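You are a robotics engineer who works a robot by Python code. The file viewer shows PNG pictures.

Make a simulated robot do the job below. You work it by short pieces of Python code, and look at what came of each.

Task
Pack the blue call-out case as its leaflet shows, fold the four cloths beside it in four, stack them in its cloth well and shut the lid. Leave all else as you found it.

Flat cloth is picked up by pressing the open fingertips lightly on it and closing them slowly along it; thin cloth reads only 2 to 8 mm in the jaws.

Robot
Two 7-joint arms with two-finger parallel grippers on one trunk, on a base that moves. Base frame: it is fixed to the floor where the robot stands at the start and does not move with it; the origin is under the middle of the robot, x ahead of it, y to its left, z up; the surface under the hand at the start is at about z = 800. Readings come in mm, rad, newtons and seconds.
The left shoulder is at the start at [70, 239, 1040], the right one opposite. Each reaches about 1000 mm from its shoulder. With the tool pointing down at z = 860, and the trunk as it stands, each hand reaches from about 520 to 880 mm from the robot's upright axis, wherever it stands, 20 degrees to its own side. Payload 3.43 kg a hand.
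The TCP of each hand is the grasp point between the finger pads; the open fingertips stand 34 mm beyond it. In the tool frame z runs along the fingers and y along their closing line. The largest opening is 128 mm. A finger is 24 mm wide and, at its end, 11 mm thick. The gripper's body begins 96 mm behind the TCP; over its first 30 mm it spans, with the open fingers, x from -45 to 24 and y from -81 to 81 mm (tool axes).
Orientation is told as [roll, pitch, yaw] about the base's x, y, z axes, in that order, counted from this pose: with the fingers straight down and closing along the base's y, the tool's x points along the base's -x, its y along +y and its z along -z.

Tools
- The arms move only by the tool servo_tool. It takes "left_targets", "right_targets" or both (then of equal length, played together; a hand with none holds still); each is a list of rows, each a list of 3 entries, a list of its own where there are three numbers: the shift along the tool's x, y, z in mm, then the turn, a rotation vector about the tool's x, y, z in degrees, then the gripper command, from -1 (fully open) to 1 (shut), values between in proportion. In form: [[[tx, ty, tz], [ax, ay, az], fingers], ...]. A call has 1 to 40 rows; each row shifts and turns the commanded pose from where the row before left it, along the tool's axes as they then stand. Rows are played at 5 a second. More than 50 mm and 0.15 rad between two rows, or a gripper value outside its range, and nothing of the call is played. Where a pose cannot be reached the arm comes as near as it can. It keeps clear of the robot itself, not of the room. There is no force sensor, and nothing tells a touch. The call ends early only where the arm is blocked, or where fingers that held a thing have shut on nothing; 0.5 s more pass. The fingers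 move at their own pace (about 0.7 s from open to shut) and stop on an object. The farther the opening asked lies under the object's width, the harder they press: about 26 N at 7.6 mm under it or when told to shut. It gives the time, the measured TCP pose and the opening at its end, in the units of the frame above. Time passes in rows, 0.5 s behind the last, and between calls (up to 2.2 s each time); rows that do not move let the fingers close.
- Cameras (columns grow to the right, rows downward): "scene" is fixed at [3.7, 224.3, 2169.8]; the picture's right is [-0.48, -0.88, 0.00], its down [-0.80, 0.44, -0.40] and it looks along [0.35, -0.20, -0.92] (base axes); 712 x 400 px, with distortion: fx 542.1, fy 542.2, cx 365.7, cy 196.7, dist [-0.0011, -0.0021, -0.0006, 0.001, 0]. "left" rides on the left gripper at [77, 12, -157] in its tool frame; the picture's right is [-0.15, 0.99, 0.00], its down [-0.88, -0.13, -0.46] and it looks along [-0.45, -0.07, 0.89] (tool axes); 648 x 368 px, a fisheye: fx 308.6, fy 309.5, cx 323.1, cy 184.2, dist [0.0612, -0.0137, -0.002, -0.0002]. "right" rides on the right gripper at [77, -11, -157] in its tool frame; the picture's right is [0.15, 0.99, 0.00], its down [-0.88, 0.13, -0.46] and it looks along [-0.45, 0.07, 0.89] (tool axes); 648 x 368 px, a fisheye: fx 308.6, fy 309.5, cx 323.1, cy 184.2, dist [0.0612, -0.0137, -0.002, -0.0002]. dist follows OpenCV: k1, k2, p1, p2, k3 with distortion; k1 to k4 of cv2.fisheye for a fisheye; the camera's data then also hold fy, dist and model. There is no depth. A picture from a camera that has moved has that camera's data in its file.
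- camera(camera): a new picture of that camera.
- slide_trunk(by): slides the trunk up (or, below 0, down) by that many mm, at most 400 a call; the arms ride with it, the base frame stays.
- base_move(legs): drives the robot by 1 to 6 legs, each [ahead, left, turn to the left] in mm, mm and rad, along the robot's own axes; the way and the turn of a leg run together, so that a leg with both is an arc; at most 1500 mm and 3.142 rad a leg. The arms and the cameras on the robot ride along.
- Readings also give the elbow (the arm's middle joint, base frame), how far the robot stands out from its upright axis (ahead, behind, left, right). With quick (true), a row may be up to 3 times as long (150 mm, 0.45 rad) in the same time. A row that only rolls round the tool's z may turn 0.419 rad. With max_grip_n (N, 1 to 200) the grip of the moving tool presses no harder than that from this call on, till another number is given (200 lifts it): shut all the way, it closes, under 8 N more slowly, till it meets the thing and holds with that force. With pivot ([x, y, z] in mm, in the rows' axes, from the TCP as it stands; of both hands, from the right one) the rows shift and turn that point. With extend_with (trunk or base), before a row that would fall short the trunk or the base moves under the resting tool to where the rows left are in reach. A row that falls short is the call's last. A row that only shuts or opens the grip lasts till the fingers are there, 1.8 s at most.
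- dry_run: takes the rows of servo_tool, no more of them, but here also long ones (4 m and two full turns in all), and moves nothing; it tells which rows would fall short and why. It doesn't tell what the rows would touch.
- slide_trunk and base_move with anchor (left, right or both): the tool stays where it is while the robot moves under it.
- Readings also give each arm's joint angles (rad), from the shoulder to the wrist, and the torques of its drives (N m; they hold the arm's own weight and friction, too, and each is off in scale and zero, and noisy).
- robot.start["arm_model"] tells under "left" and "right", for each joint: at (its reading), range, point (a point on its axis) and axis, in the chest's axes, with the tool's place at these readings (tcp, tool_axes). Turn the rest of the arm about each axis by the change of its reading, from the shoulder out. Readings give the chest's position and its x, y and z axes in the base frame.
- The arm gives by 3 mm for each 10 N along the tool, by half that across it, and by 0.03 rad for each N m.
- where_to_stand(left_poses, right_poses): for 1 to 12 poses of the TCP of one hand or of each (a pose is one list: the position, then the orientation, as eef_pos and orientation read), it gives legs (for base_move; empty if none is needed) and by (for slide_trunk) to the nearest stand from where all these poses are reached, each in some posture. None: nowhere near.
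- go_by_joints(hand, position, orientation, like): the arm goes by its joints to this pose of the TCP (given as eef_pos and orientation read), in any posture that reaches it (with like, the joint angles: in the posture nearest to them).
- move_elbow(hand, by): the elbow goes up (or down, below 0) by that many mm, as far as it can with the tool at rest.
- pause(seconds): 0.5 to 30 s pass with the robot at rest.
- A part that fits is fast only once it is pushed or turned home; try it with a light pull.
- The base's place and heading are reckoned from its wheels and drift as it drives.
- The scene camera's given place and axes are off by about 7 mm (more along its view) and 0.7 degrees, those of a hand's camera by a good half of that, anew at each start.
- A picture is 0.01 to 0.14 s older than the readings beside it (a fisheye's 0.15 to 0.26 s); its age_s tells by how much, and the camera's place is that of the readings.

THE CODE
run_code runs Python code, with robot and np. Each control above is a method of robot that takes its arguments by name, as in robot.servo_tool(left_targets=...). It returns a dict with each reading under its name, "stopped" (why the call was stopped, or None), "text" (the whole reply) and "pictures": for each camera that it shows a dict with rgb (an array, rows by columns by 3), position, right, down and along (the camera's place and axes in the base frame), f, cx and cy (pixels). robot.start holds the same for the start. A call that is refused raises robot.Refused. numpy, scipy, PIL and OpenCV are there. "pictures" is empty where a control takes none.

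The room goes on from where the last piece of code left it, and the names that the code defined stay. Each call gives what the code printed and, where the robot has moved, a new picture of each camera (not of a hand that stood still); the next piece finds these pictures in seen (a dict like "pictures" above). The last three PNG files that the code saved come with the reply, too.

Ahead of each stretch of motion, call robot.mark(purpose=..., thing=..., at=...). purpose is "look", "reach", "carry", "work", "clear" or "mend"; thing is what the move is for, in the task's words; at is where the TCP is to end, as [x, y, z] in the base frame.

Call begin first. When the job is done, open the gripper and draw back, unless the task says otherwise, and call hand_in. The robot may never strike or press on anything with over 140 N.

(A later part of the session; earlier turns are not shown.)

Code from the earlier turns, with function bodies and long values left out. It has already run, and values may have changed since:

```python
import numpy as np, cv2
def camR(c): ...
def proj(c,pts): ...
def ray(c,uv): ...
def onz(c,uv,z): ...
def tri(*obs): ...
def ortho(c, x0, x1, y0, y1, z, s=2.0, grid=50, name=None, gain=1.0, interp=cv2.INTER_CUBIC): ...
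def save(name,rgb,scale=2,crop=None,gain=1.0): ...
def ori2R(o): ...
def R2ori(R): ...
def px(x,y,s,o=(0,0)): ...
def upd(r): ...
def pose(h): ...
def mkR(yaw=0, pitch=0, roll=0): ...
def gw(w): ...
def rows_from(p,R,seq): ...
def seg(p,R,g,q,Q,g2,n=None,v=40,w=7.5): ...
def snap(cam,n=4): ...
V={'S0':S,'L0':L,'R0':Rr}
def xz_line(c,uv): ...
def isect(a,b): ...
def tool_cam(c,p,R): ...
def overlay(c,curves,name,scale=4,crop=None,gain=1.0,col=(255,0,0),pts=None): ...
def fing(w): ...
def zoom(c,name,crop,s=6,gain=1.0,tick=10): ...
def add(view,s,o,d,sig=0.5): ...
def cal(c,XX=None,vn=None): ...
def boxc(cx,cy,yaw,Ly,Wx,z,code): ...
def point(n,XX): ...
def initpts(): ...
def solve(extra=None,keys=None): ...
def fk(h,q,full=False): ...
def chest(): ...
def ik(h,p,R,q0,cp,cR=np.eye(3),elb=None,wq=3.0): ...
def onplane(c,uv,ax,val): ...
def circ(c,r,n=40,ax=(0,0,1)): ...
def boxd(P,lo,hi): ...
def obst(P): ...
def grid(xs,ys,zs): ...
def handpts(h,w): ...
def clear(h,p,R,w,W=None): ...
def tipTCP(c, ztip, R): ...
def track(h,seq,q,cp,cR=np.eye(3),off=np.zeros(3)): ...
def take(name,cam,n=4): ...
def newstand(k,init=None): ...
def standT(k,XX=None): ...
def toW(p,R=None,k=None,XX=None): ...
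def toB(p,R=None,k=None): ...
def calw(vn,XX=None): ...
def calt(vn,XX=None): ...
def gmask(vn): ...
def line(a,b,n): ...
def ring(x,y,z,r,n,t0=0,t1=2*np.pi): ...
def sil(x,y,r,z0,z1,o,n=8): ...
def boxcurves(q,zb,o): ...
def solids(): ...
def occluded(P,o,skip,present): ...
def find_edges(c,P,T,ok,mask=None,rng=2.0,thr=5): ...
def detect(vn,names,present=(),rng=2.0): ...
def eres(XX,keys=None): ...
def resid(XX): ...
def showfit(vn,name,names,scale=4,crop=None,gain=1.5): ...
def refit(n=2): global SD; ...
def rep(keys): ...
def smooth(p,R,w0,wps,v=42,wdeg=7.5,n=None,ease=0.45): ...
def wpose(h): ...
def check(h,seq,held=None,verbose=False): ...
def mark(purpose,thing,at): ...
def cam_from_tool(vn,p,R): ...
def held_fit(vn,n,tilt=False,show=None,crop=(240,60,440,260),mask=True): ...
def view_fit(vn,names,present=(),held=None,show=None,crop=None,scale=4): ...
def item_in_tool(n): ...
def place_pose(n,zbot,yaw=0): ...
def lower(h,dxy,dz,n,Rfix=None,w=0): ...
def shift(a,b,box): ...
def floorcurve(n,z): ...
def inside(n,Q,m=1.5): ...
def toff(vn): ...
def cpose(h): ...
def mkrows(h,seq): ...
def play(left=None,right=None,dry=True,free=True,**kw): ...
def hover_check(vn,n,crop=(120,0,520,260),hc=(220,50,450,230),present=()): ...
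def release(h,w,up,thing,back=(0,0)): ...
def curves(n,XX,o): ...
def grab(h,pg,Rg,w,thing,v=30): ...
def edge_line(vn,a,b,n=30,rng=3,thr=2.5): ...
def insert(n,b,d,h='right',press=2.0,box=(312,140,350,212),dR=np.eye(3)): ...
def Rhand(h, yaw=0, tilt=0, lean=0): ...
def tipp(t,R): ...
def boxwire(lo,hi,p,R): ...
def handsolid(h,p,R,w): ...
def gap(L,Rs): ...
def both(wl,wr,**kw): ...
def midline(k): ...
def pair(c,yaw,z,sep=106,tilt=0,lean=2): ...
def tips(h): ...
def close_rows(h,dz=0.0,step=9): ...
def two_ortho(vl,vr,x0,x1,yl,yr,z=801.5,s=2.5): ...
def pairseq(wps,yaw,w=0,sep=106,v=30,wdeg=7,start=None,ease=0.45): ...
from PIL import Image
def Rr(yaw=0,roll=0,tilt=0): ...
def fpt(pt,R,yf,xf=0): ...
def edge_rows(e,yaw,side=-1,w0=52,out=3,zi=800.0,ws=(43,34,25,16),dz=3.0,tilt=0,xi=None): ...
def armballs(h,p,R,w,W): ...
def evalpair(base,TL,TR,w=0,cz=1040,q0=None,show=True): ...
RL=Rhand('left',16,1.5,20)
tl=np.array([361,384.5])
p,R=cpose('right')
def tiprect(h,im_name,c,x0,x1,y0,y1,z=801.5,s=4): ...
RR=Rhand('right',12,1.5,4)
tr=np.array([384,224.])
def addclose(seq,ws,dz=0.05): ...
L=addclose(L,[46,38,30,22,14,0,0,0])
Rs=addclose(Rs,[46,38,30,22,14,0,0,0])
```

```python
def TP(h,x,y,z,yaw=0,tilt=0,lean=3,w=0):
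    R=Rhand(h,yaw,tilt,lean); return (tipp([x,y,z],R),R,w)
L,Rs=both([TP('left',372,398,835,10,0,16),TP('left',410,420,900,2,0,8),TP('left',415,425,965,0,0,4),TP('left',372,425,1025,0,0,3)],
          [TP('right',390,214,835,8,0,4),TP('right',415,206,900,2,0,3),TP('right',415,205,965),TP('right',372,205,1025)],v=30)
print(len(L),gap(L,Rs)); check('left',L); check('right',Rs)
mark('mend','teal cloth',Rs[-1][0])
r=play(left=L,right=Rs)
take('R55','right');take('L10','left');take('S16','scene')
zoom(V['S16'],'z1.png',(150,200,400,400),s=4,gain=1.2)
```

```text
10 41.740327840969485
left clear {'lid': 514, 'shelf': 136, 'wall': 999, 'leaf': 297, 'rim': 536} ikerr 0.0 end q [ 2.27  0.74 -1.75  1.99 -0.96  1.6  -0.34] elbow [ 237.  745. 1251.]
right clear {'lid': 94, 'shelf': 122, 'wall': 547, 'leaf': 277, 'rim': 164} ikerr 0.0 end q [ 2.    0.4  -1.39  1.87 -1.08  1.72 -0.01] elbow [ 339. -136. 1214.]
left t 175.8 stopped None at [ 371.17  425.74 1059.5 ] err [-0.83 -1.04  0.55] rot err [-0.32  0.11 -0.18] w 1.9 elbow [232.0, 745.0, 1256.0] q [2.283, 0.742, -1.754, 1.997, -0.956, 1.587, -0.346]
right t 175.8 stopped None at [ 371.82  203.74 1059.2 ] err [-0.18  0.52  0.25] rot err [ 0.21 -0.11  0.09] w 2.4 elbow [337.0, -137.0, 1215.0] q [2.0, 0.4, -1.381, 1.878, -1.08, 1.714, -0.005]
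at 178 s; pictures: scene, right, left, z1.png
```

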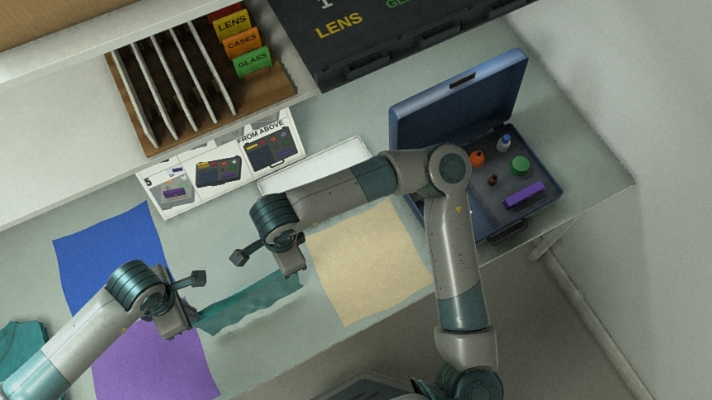

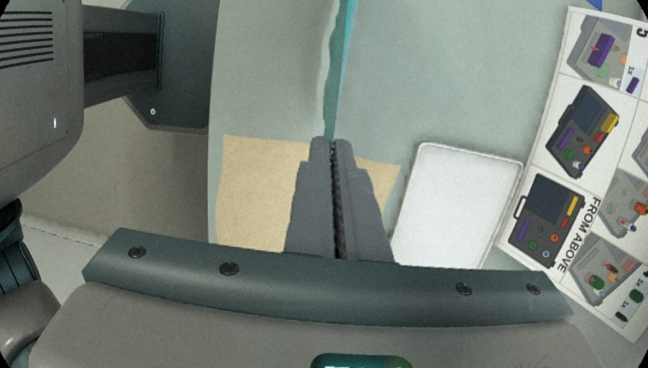

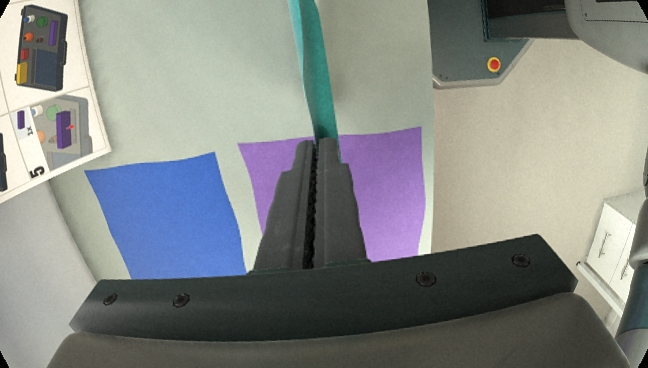

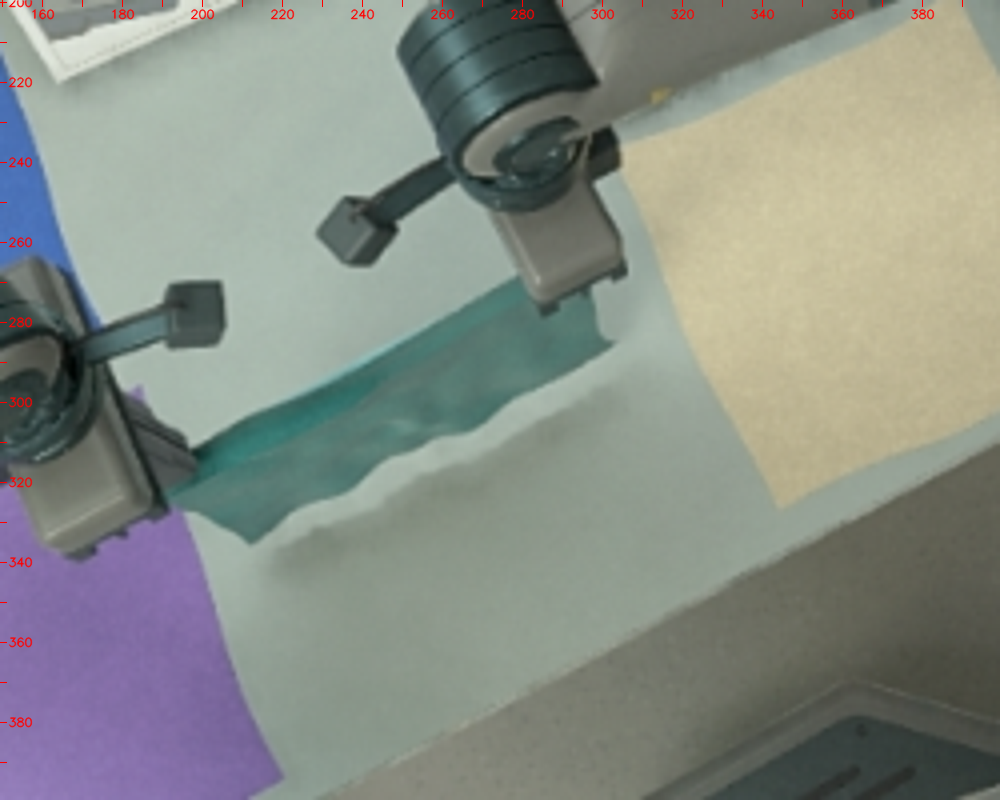

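```python
L,Rs=pairseq([((386,315),1003,0),((432,315),957,0),((492,315),898,0),((520,315),868,0),((503,315),866,0),((480,315),855,0),((462,315),832,0)],0,sep=108.7,start=((372,315),1025,0),v=26)
print(len(L),gap(L,Rs)); check('left',L); check('right',Rs)
mark('mend','teal cloth',Rs[-1][0])
r=play(left=L,right=Rs)
take('R56','right');take('L11','left');take('S17','scene')
ortho(calw('R56'),330,560,160,330,801.5,s=3.5,grid=25,name='o1.png',gain=1.2)
ortho(calw('L11'),330,560,300,470,801.5,s=3.5,grid=25,name='o2.png',gain=1.2)
ortho(calw('S17'),330,560,160,470,801.5,s=3,grid=25,name='o3.png',gain=1.2)
```

```text
13 32.50322902354935
left clear {'lid': 492, 'shelf': 78, 'wall': 999, 'leaf': 191, 'rim': 519} ikerr 0.0 end q [ 1.96  0.68 -1.93  1.93 -1.31  1.34 -0.41] elbow [ 306.  726. 1159.]
right clear {'lid': 93, 'shelf': 78, 'wall': 558, 'leaf': 191, 'rim': 172} ikerr 0.0 end q [ 1.71  0.39 -1.58  1.8  -1.43  1.54 -0.15] elbow [ 379. -131. 1095.]
left t 181.6 stopped None at [461.98 424.79 866.  ] err [-0.02 -0.1   0.02] rot err [-0.18  0.23  0.11] w 1.9 elbow [301.0, 726.0, 1164.0] q [1.963, 0.682, -1.932, 1.93, -1.306, 1.335, -0.407]
right t 181.6 stopped None at [462.31 204.79 865.9 ] err [ 0.31 -0.33 -0.08] rot err [0.12 0.   0.03] w 2.4 elbow [374.0, -132.0, 1098.0] q [1.714, 0.389, -1.585, 1.808, -1.431, 1.541, -0.154]
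at 182 s; pictures: scene, right, left, o1.png, o2.png, o3.png
```

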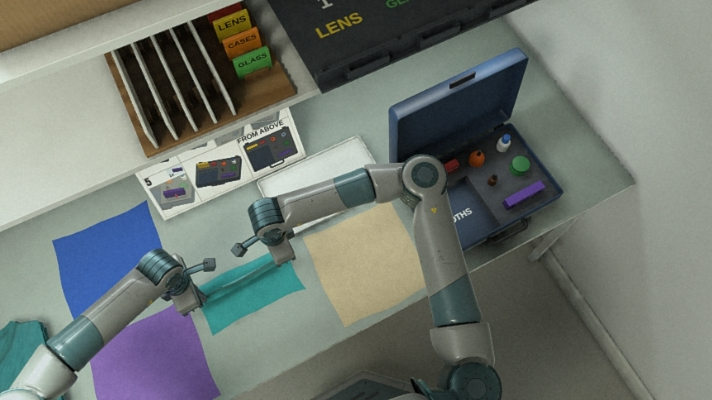

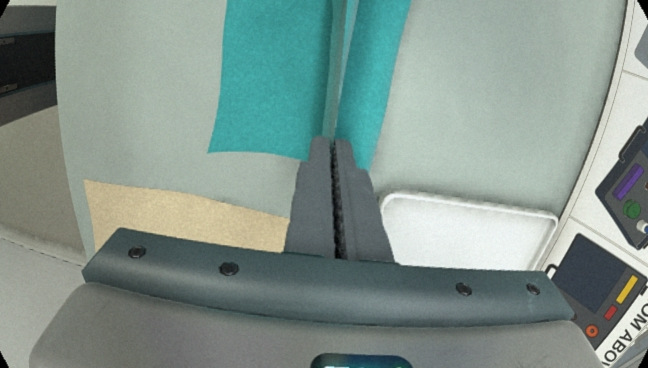

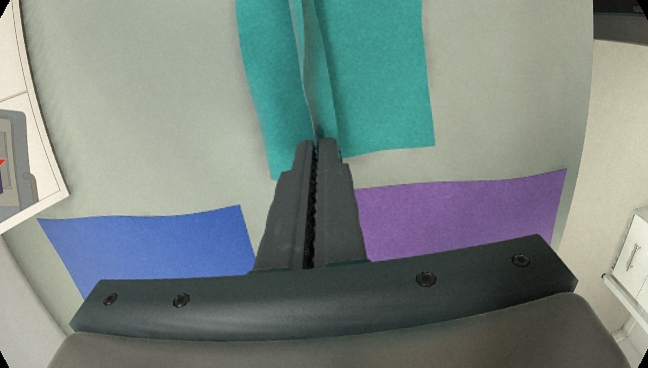

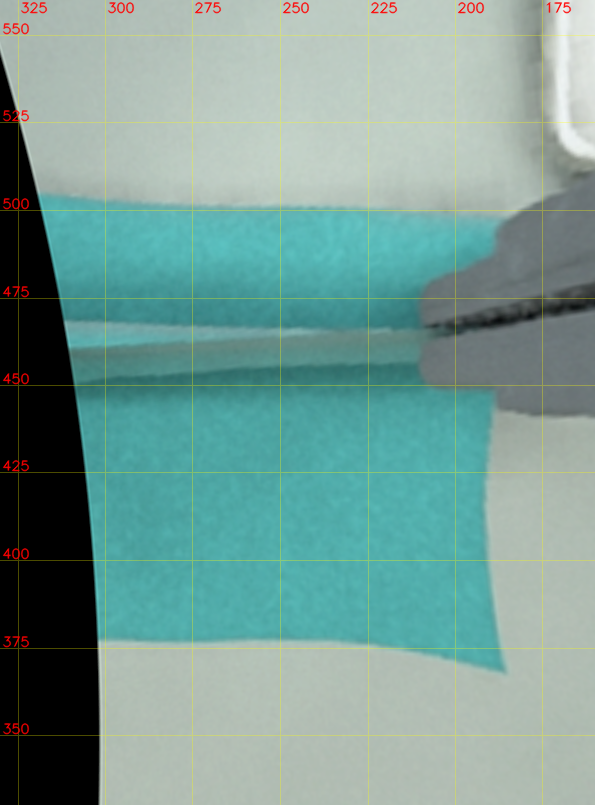

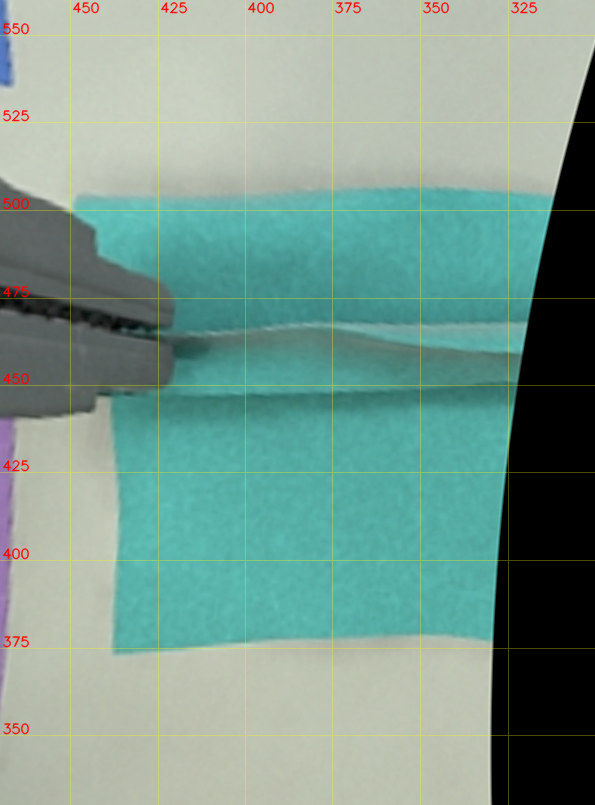

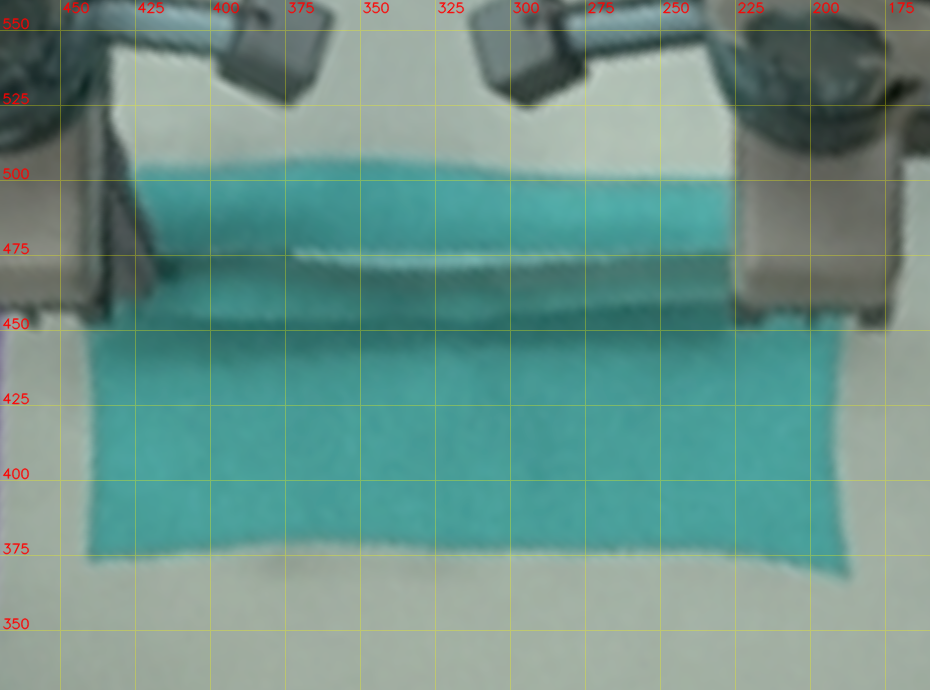

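```python
L,Rs=pairseq([((457,314),818,0),((451,314),803.2,0)],0,sep=108.7,start=((462,315),832,0),v=14)
for w,z in((16,802.8),(28,803.4),(40,802.8),(50,803.4)):
    T=pair((452-w/2,314),0,z,108.7); L.append(T['left']+(w,)); Rs.append(T['right']+(w,))
for x,z in((427,812),(427,830),(427,850)):
    T=pair((x,314),0,z,108.7); L.append(T['left']+(50,)); Rs.append(T['right']+(50,))
mark('mend','teal cloth',Rs[-1][0])
r=play(left=L,right=Rs)
take('R57','right');take('L12','left');take('S18','scene')
ortho(calw('R57'),330,560,160,330,801.5,s=3.5,grid=25,name='o1.png',gain=1.2)
ortho(calw('L12'),330,560,300,470,801.5,s=3.5,grid=25,name='o2.png',gain=1.2)
ortho(calw('S18'),330,560,160,470,801.5,s=3,grid=25,name='o3.png',gain=1.2)
```

```text
left t 184.4 stopped None at [426.78 424.45 883.8 ] err [-0.22  0.57 -0.18] rot err [-0.12 -0.11  0.23] w 49.9 elbow [287.0, 737.0, 1176.0] q [2.011, 0.716, -1.918, 2.042, -1.29, 1.347, -0.328]
right t 184.4 stopped None at [426.72 203.95 883.8 ] err [-0.28 -0.16 -0.18] rot err [ 0.01 -0.   -0.08] w 49.6 elbow [370.0, -139.0, 1108.0] q [1.738, 0.405, -1.555, 1.915, -1.4, 1.56, -0.056]
at 184 s; pictures: scene, right, left, o1.png, o2.png, o3.png
```

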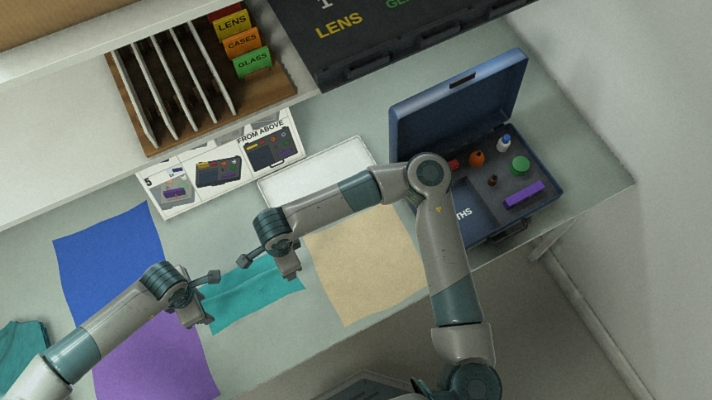

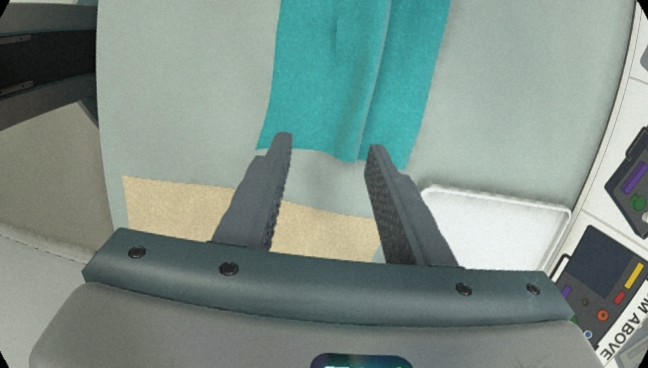

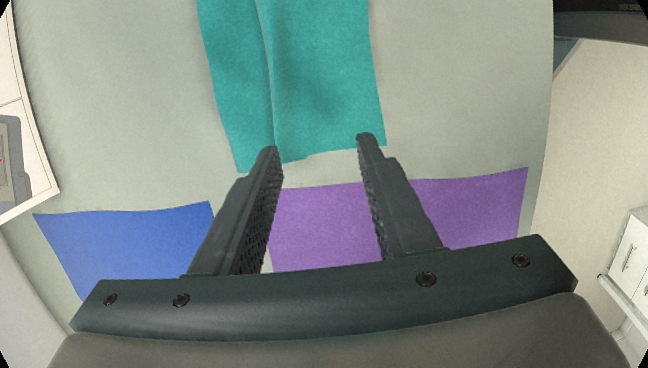

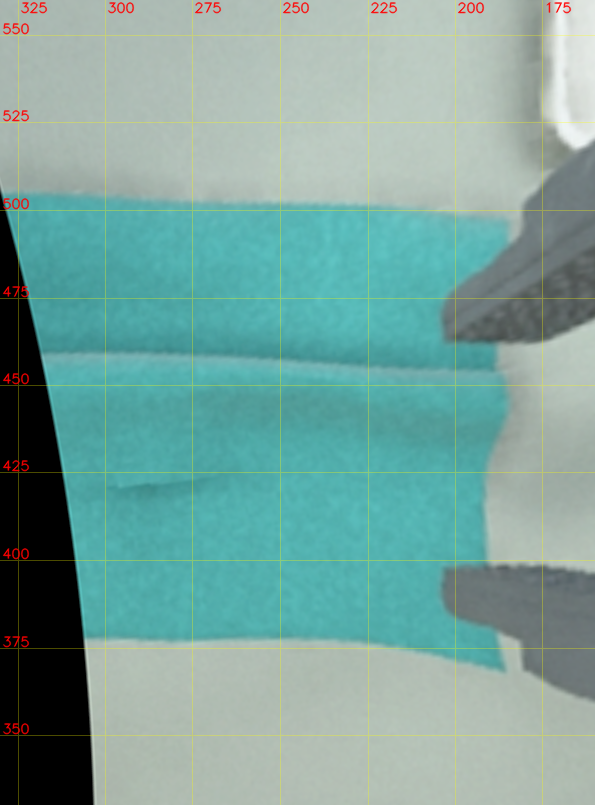

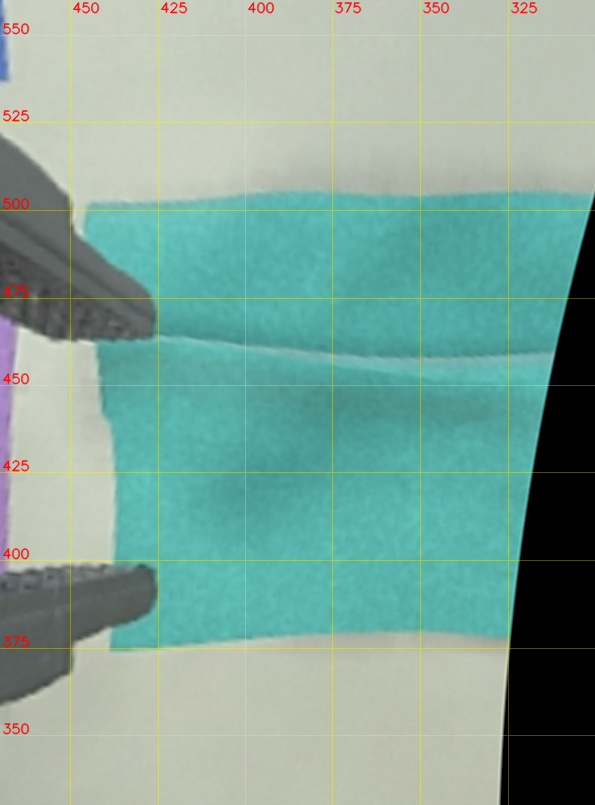

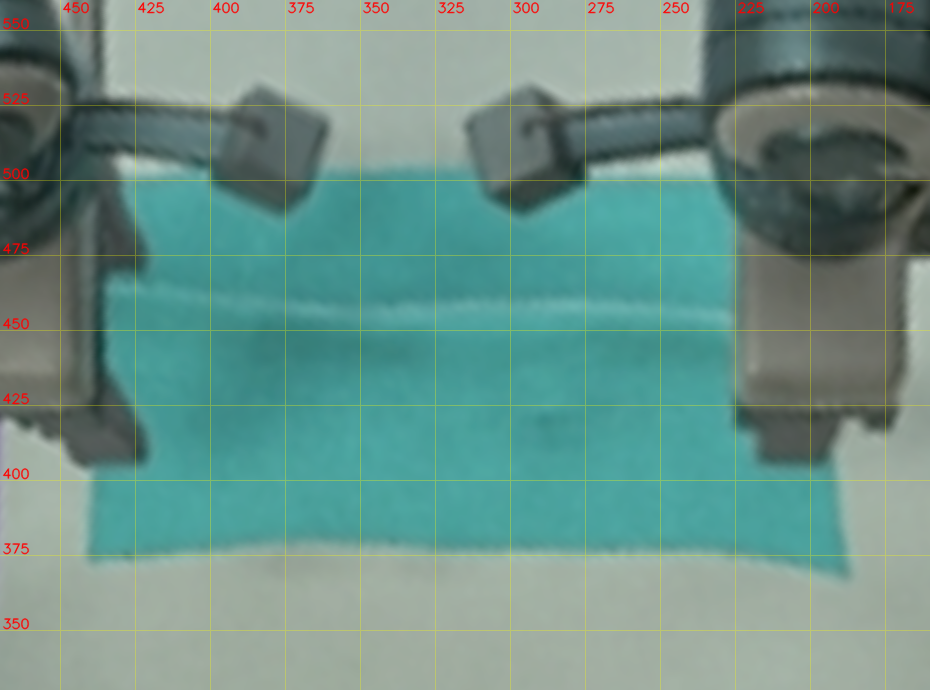

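```python
import cv2
def enh(vn,x0,x1,y0,y1,z=802.5,s=4,name='e.png',k=5,sig=14):
    c=calw(vn); im=ortho(c,x0,x1,y0,y1,z,s=s,grid=0) if False else None
    xs=x1-np.arange(int((x1-x0)*s))/s; ys=y1-np.arange(int((y1-y0)*s))/s
    P=np.stack(np.meshgrid(xs,ys,indexing='ij'),-1); P=np.concatenate([P,np.full(P.shape[:2]+(1,),z)],-1)
    uv=np.asarray(proj(c,P.reshape(-1,3))).reshape(P.shape[:2]+(2,)).astype(np.float32)
    g=np.asarray(V[vn]['rgb'],np.float32).mean(2)
    o=cv2.remap(g,uv[...,0],uv[...,1],cv2.INTER_CUBIC); o=cv2.GaussianBlur(o,(0,0),s*0.5)
    o=np.clip(128+k*(o-cv2.GaussianBlur(o,(0,0),sig*s)),0,255).astype(np.uint8); o=cv2.cvtColor(o,cv2.COLOR_GRAY2RGB)
    for x in range(int(np.ceil(x0/25))*25,int(x1),25):
        r_=int((x1-x)*s); cv2.line(o,(0,r_),(14,r_),(255,0,0),1); cv2.putText(o,str(x),(16,r_+4),0,0.45,(255,0,0),1)
    for y in range(int(np.ceil(y0/25))*25,int(y1),25):
        c_=int((y1-y)*s); cv2.line(o,(c_,0),(c_,14),(255,0,0),1); cv2.putText(o,str(y),(c_-12,28),0,0.45,(255,0,0),1)
    Image.fromarray(o).save(name); return o
take('R57','right',10);take('L12','left',10)
a=enh('L12',360,520,315,460,name='e1.png',k=9);b=enh('R57',360,520,175,320,name='e2.png',k=9)
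Image.fromarray(np.hstack([a,b])).save('e1.png')
zoom(V['L12'],'z1.png',(190,0,400,200),s=5,gain=1.3)
```

```text
at 184 s; pictures: e2.png, e1.png, z1.png
```

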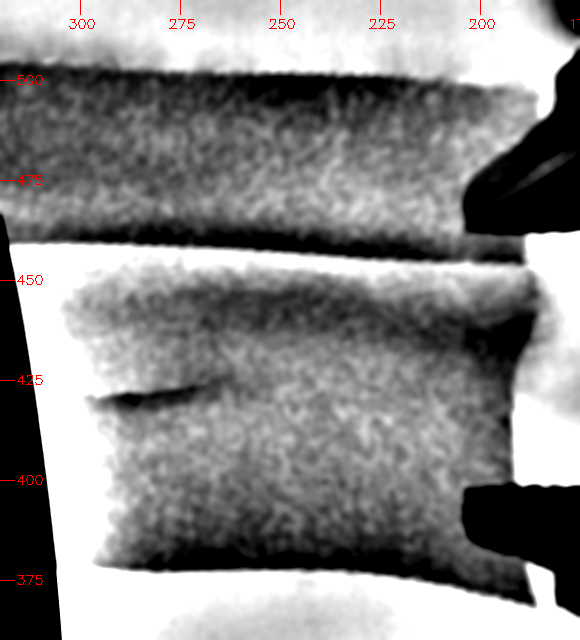

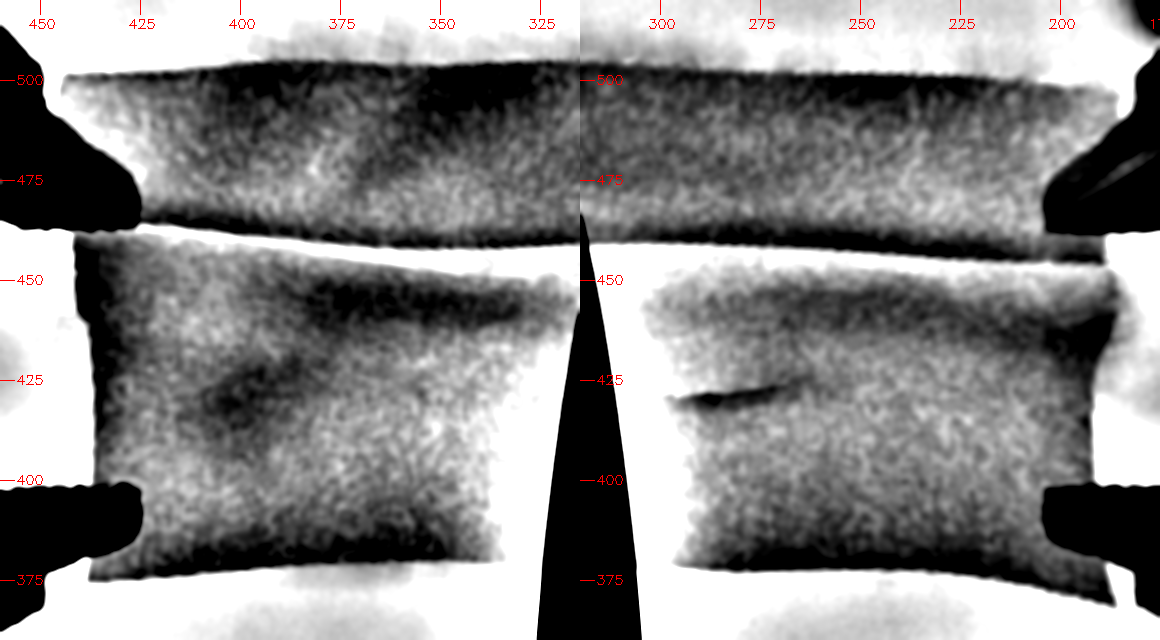

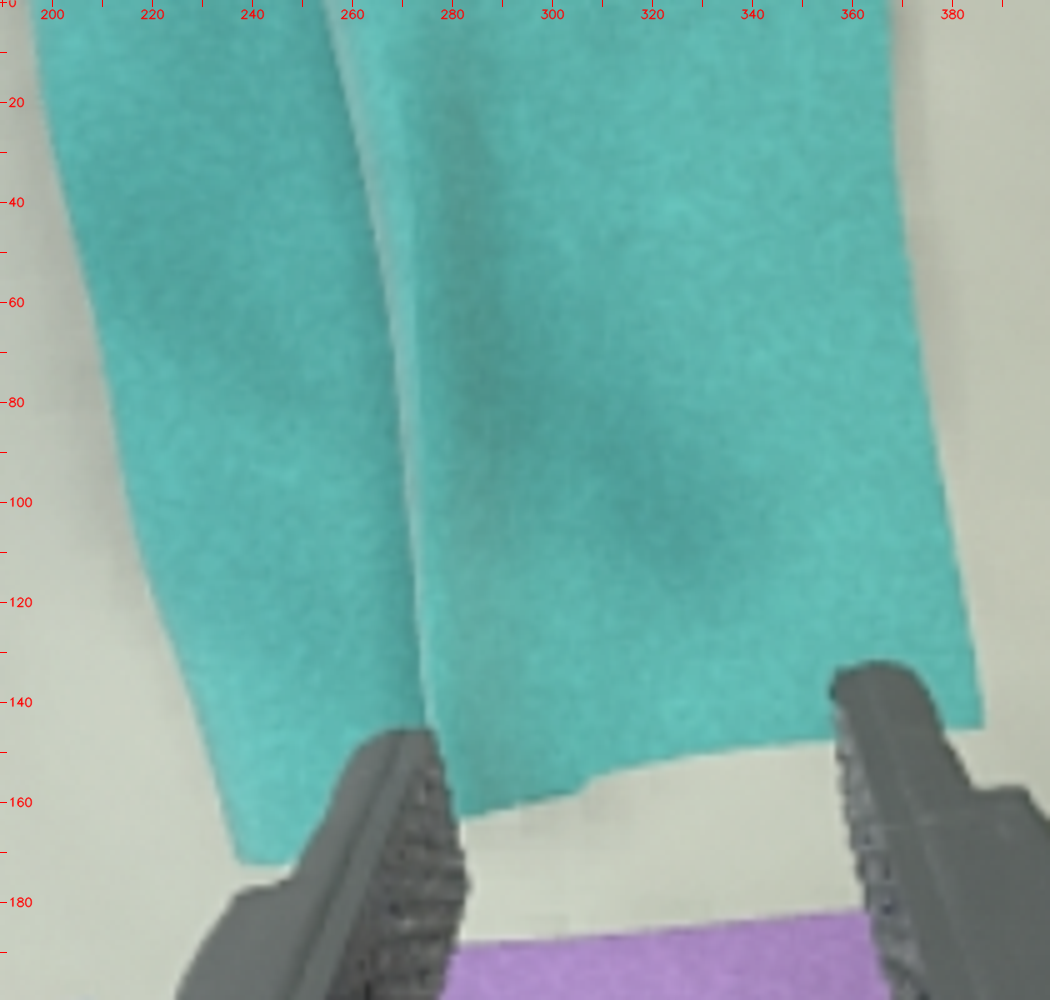

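```python
def PP(x,z,w,sep=72,lean=15,y=314): 
    T=pair((x,y),0,z,sep,0,lean); return T['left']+(w,),T['right']+(w,)
a=PP(450,832,30);b=PP(456,812,30);c=PP(456,804.4,30)
L,Rs=both([a[0],b[0],c[0]],[a[1],b[1],c[1]],v=24)
for i,(xn,xf) in enumerate(((433,471),(425,472),(417,474),(411,478),(408,483))):
    q=PP((xn+xf)/2,804.4,xf-xn); L.append(q[0]);Rs.append(q[1])
for z in(806,816,838):
    q=PP((xn+xf)/2,z,xf-xn); L.append(q[0]);Rs.append(q[1])
print(len(L),gap(L,Rs)); check('left',L); check('right',Rs)
mark('mend','teal cloth',Rs[-1][0])
r=play(left=L,right=Rs)
take('R58','right',8);take('L13','left',8);take('S19','scene')
a=enh('L13',360,530,315,460,name='e1.png',k=9);b=enh('R58',360,530,175,320,name='e1.png',k=9)
Image.fromarray(np.hstack([a,b])).save('e1.png')
two_ortho('L13','R58',350,530,(300,460),(170,330)) if False else None
ortho(calw('S19'),330,560,160,470,801.5,s=3,grid=25,name='o3.png',gain=1.2)
```

```text
13 36.71875998890493
left clear {'lid': 501, 'shelf': 157, 'wall': 999, 'leaf': 188, 'rim': 522} ikerr 0.0 end q [ 1.91  0.76 -1.86  1.99 -1.26  1.19 -0.42] elbow [ 292.  753. 1140.]
right clear {'lid': 86, 'shelf': 150, 'wall': 531, 'leaf': 188, 'rim': 133} ikerr 0.0 end q [ 1.64  0.45 -1.49  1.89 -1.45  1.39 -0.12] elbow [ 372. -157. 1069.]
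left t 187.6 stopped None at [445.29 394.82 870.5 ] err [-0.21  0.02 -0.34] rot err [ 0.1  -0.11  0.14] w 74.8 elbow [287.0, 753.0, 1141.0] q [1.911, 0.764, -1.855, 1.998, -1.267, 1.189, -0.412]
right t 187.6 stopped None at [446.01 232.12 870.2 ] err [ 0.51 -1.08 -0.64] rot err [-0.1   0.17  0.08] w 75.5 elbow [368.0, -158.0, 1073.0] q [1.649, 0.452, -1.503, 1.892, -1.44, 1.386, -0.127]
at 188 s; pictures: scene, right, left, e1.png, o3.png
```

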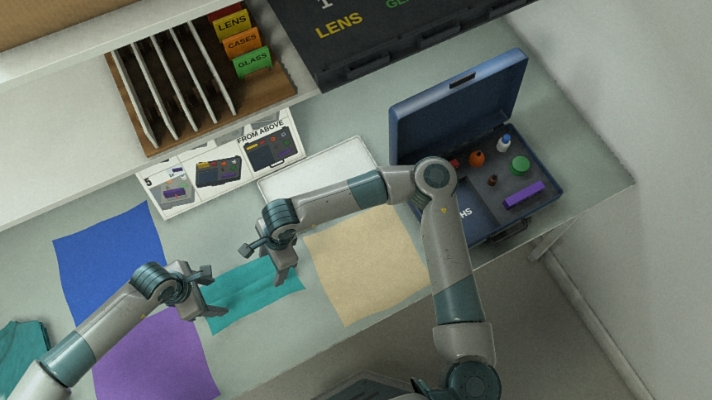

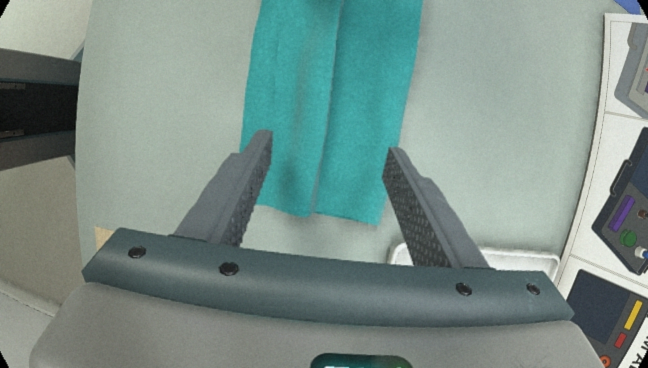

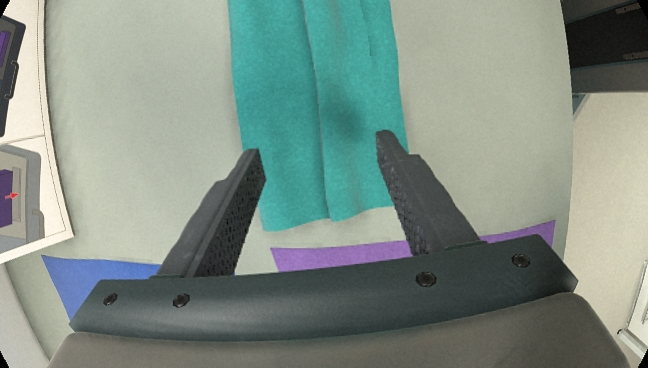

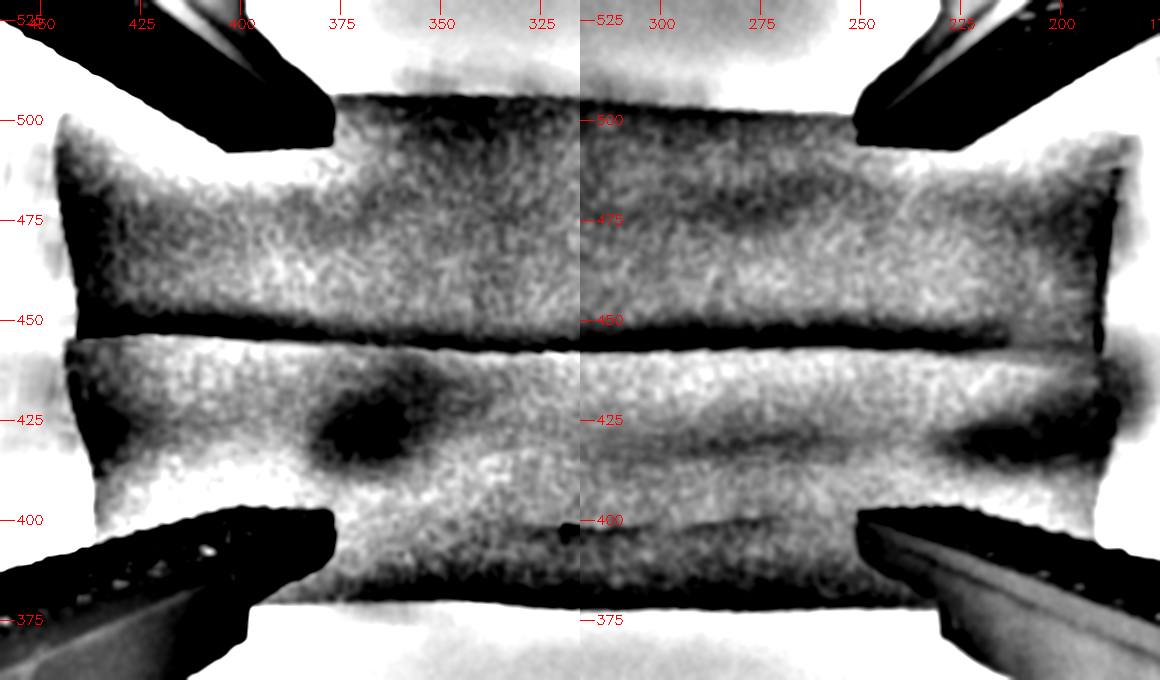

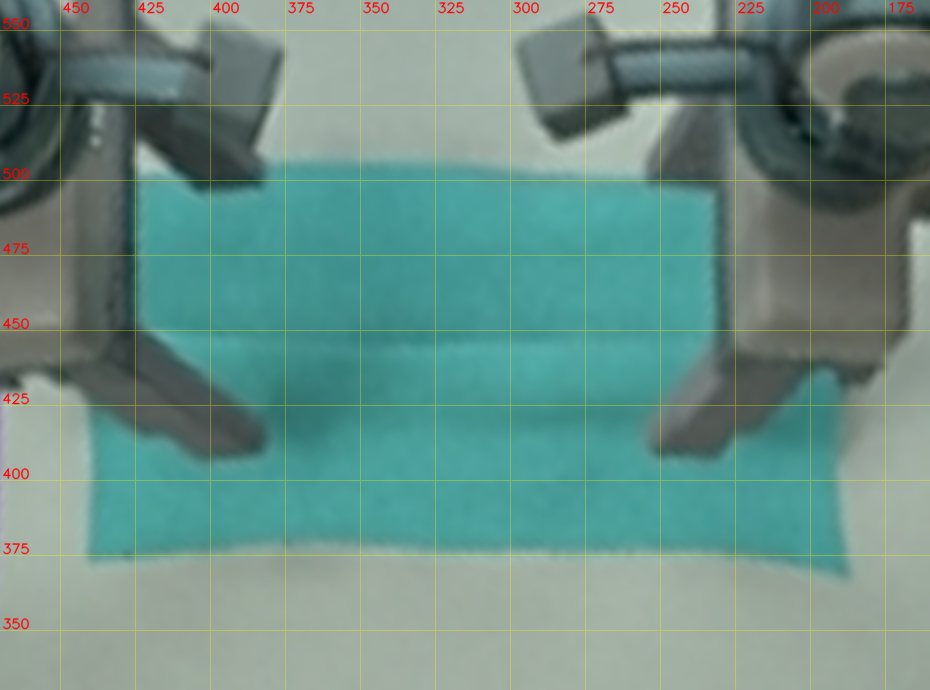

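```python
def TT(x,y,z,yaw=0,tilt=0,roll=0,w=0):
    R=Rr(yaw,roll,tilt); return (tipp([x,y,z],R),R,w)
G=80
wl=[TP('left',415,385,850,-35,4,10,w=78),TT(390,335,842,18,17,0,G),TT(393,313,822,1.5,20,0,G)]
wr=[TP('right',478,245,852,35,0,10,w=78),TT(498,296,842,-16,0,0,G),TT(495,316,822,1.5,0,0,G)]
L,Rs=both(wl,wr)
print(len(L),gap(L,Rs),[round(gap(L[:i+1][-1:],Rs[:i+1][-1:])) for i in range(len(L))]); check('left',L); check('right',Rs)
print(robot.dry_run(left_targets=mkrows('left',L),right_targets=mkrows('right',Rs))['text'][:300])
```

```text
15 6.5312156387720695 [49, 49, 53, 61, 72, 55, 33, 21, 15, 9, 7, 7, 14, 20, 22]
left clear {'lid': 428, 'shelf': 156, 'wall': 996, 'leaf': 208, 'rim': 415} ikerr 0.0 end q [ 1.96  0.43 -1.87  2.33 -1.74  1.36 -1.2 ] elbow [ 354.  629. 1179.]
right clear {'lid': 87, 'shelf': 101, 'wall': 537, 'leaf': 180, 'rim': 152} ikerr 0.0 end q [ 1.65  0.1  -1.53  1.48 -1.5   1.62 -1.78] elbow [ 402.   -9. 1073.]
every row is in reach
at 188 s; pictures: scene
```

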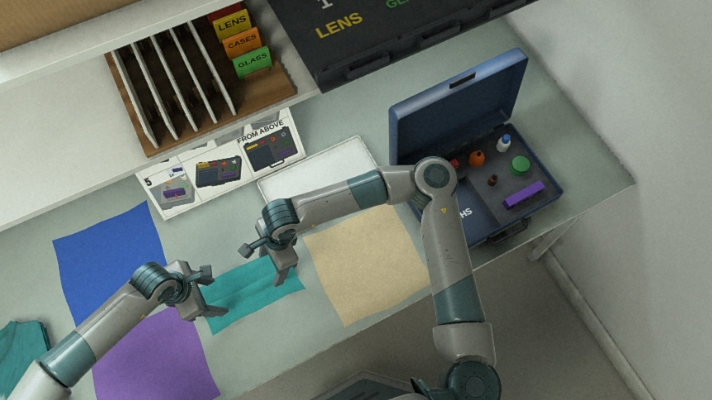

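```python
wl=[TP('left',408,385,850,-35,8,12,w=78),TT(383,333,842,16,22,0,G),TT(393,313,822,1.5,20,0,G)]
wr=[TP('right',482,243,852,35,0,10,w=78),TT(504,294,842,-16,-3,0,G),TT(495,316,822,1.5,-2,0,G)]
L,Rs=both(wl,wr)
gs=[round(gap(L[i:i+1],Rs[i:i+1])) for i in range(len(L))]; print(len(L),gs); check('left',L); check('right',Rs)
assert min(gs)>18
mark('reach','teal cloth',Rs[-1][0])
r=play(left=L,right=Rs)
take('R59','right',8);take('L14','left',8)
ortho(calw('L14'),340,530,170,460,801.5,s=3.5,grid=25,name='o1.png',gain=1.2)
ortho(calw('R59'),340,530,170,460,801.5,s=3.5,grid=25,name='o2.png',gain=1.2)
```

```text
15 [49, 52, 63, 79, 78, 67, 52, 41, 25, 13, 23, 39, 38, 32, 29]
left clear {'lid': 428, 'shelf': 160, 'wall': 994, 'leaf': 210, 'rim': 415} ikerr 0.0 end q [ 1.97  0.42 -1.88  2.33 -1.74  1.34 -1.19] elbow [ 352.  628. 1183.]
right clear {'lid': 87, 'shelf': 96, 'wall': 537, 'leaf': 175, 'rim': 152} ikerr 0.0 end q [ 1.64  0.09 -1.52  1.45 -1.47  1.64 -1.81] elbow [ 403.   -6. 1070.]
Traceback (most recent call last):
  File "code106", line 5, in <module>
    assert min(gs)>18
           ^^^^^^^^^^
AssertionError
at 188 s; pictures: none, as the robot has not moved
```

```python
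wl=[TP('left',402,385,850,-35,10,12,w=78),TT(376,338,842,22,23,0,G),TT(393,313,822,1.5,20,0,G)]
wr=[TP('right',486,243,852,35,-2,10,w=78),TT(509,292,842,-18,-4,0,G),TT(495,316,822,1.5,-2,0,G)]
L,Rs=both(wl,wr)
gs=[round(gap(L[i:i+1],Rs[i:i+1])) for i in range(len(L))]; print(len(L),gs); check('left',L); check('right',Rs)
assert min(gs)>18
mark('reach','teal cloth',Rs[-1][0])
r=play(left=L,right=Rs)
take('R59','right',8);take('L14','left',8)
ortho(calw('L14'),340,530,170,460,801.5,s=3.5,grid=25,name='o1.png',gain=1.2)
ortho(calw('R59'),340,530,170,460,801.5,s=3.5,grid=25,name='o2.png',gain=1.2)
```

```text
16 [48, 53, 67, 86, 80, 75, 67, 56, 39, 30, 34, 51, 53, 43, 34, 29]
left clear {'lid': 428, 'shelf': 162, 'wall': 989, 'leaf': 210, 'rim': 415} ikerr 0.0 end q [ 1.98  0.42 -1.89  2.33 -1.74  1.33 -1.19] elbow [ 351.  626. 1187.]
right clear {'lid': 87, 'shelf': 90, 'wall': 537, 'leaf': 169, 'rim': 153} ikerr 0.0 end q [ 1.64  0.09 -1.52  1.45 -1.48  1.64 -1.8 ] elbow [ 403.   -6. 1069.]
left t 191.3 stopped None at [381.4  313.58 853.8 ] err [ 0.02  0.88 -0.15] rot err [ 0.11 -0.11  0.07] w 80.8 elbow [346.0, 625.0, 1191.0] q [1.981, 0.421, -1.895, 2.337, -1.744, 1.33, -1.187]
right t 191.3 stopped None at [496.19 315.62 856.1 ] err [ 0.01 -0.41  0.12] rot err [-0.12  0.12 -0.07] w 78.5 elbow [399.0, -6.0, 1069.0] q [1.637, 0.089, -1.513, 1.447, -1.484, 1.651, -1.803]
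at 191 s; pictures: scene, right, left, o1.png, o2.png
```

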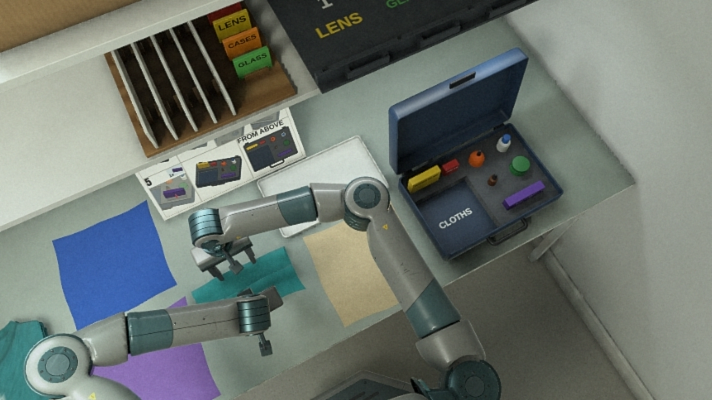

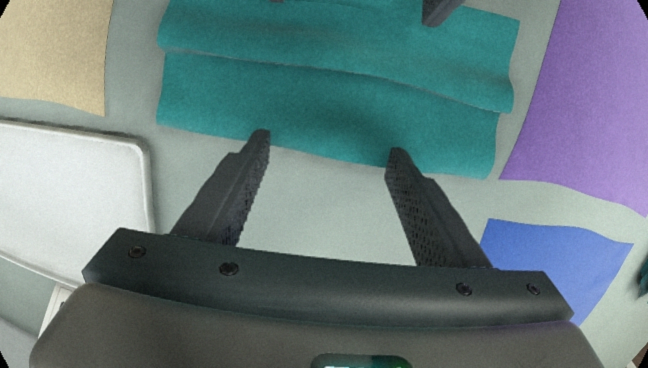

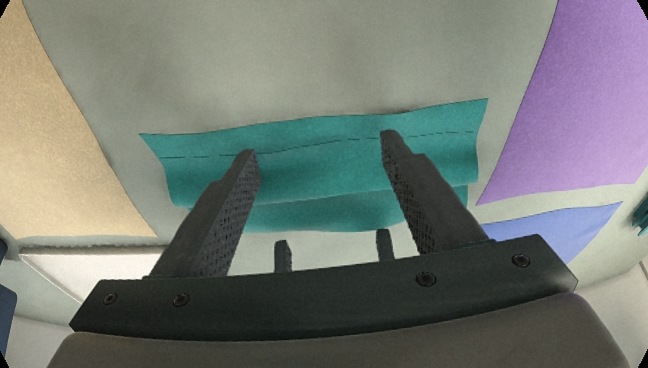

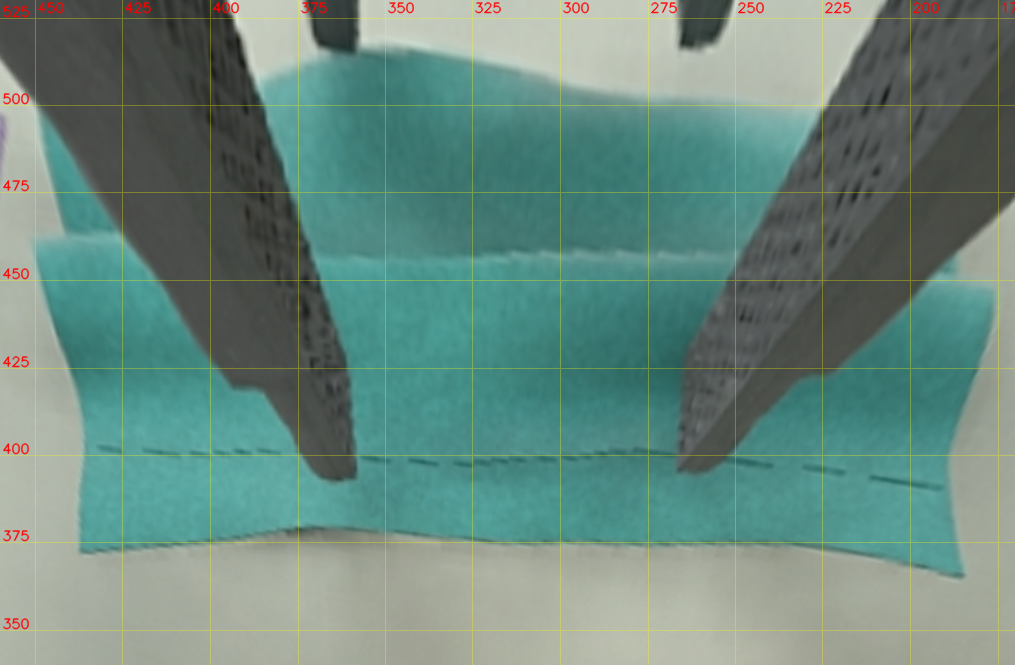

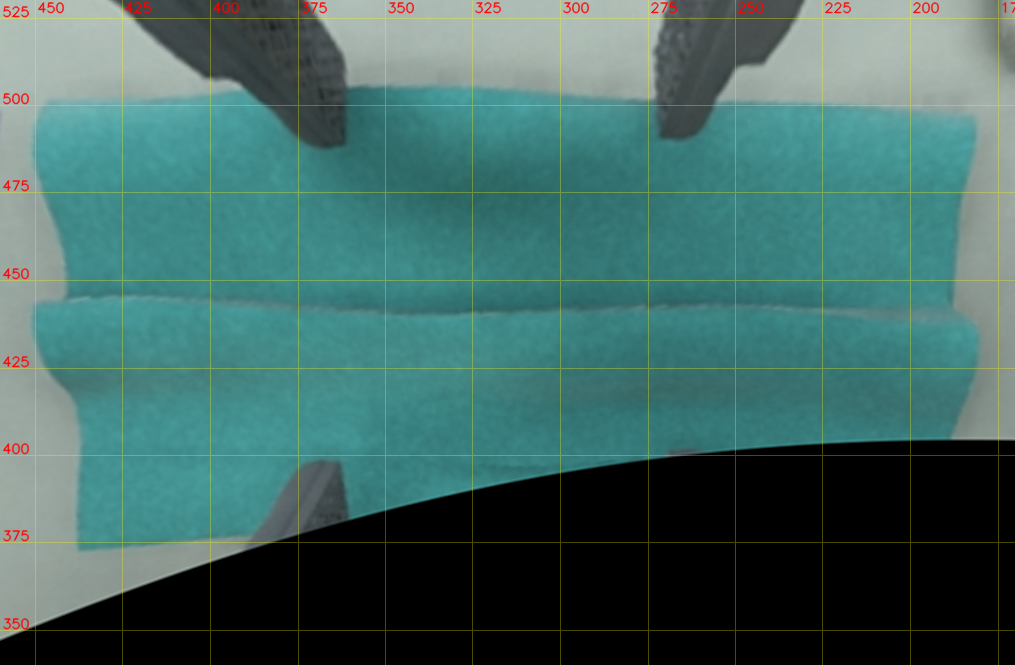

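```python
def TN(x,z,w=G,y=313): return TT(x,y,z,1.5,20,0,w)
def TF(x,z,w=G,y=316): return TT(x,y,z,1.5,-2,0,w)
ps=[((407,818),(506,822)),((415,811),(513,822)),((415.5,805.2),(513,822)),((410,805.2),(509,821)),((404,805.2),(502,819)),((402,810),(497,816)),((396,810),(489,811)),((392,810),(487,804)),((392,810),(487,801.3)),((392,810),(493,801.3)),((393,810),(499,801.3))]
L=[TN(*a) for a,b in ps];Rs=[TF(*b) for a,b in ps]
gs=[round(gap(L[i:i+1],Rs[i:i+1])) for i in range(len(L))]; print(len(L),gs)
assert min(gs)>15
mark('mend','teal cloth',Rs[-1][0])
r=play(left=L,right=Rs,free=False)
take('R60','right',8);take('L15','left',8)
ortho(calw('L15'),340,530,170,460,801.5,s=3.5,grid=25,name='o1.png',gain=1.2)
ortho(calw('R60'),340,530,170,460,801.5,s=3.5,grid=25,name='o2.png',gain=1.2)
```

```text
11 [28, 31, 35, 36, 33, 26, 21, 20, 20, 26, 31]
left t 194.1 stopped None at [380.9  312.78 841.7 ] err [-0.47  0.08 -0.25] rot err [-0.    0.    0.09] w 80.8 elbow [351.0, 623.0, 1182.0] q [1.955, 0.414, -1.911, 2.34, -1.778, 1.326, -1.168]
right t 194.1 stopped None at [500.49 315.83 835.6 ] err [ 0.31 -0.2   0.32] rot err [-0.    0.12 -0.08] w 78.5 elbow [399.0, -6.0, 1057.0] q [1.607, 0.089, -1.531, 1.436, -1.51, 1.627, -1.815]
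at 194 s; pictures: scene, right, left, o1.png, o2.png
```

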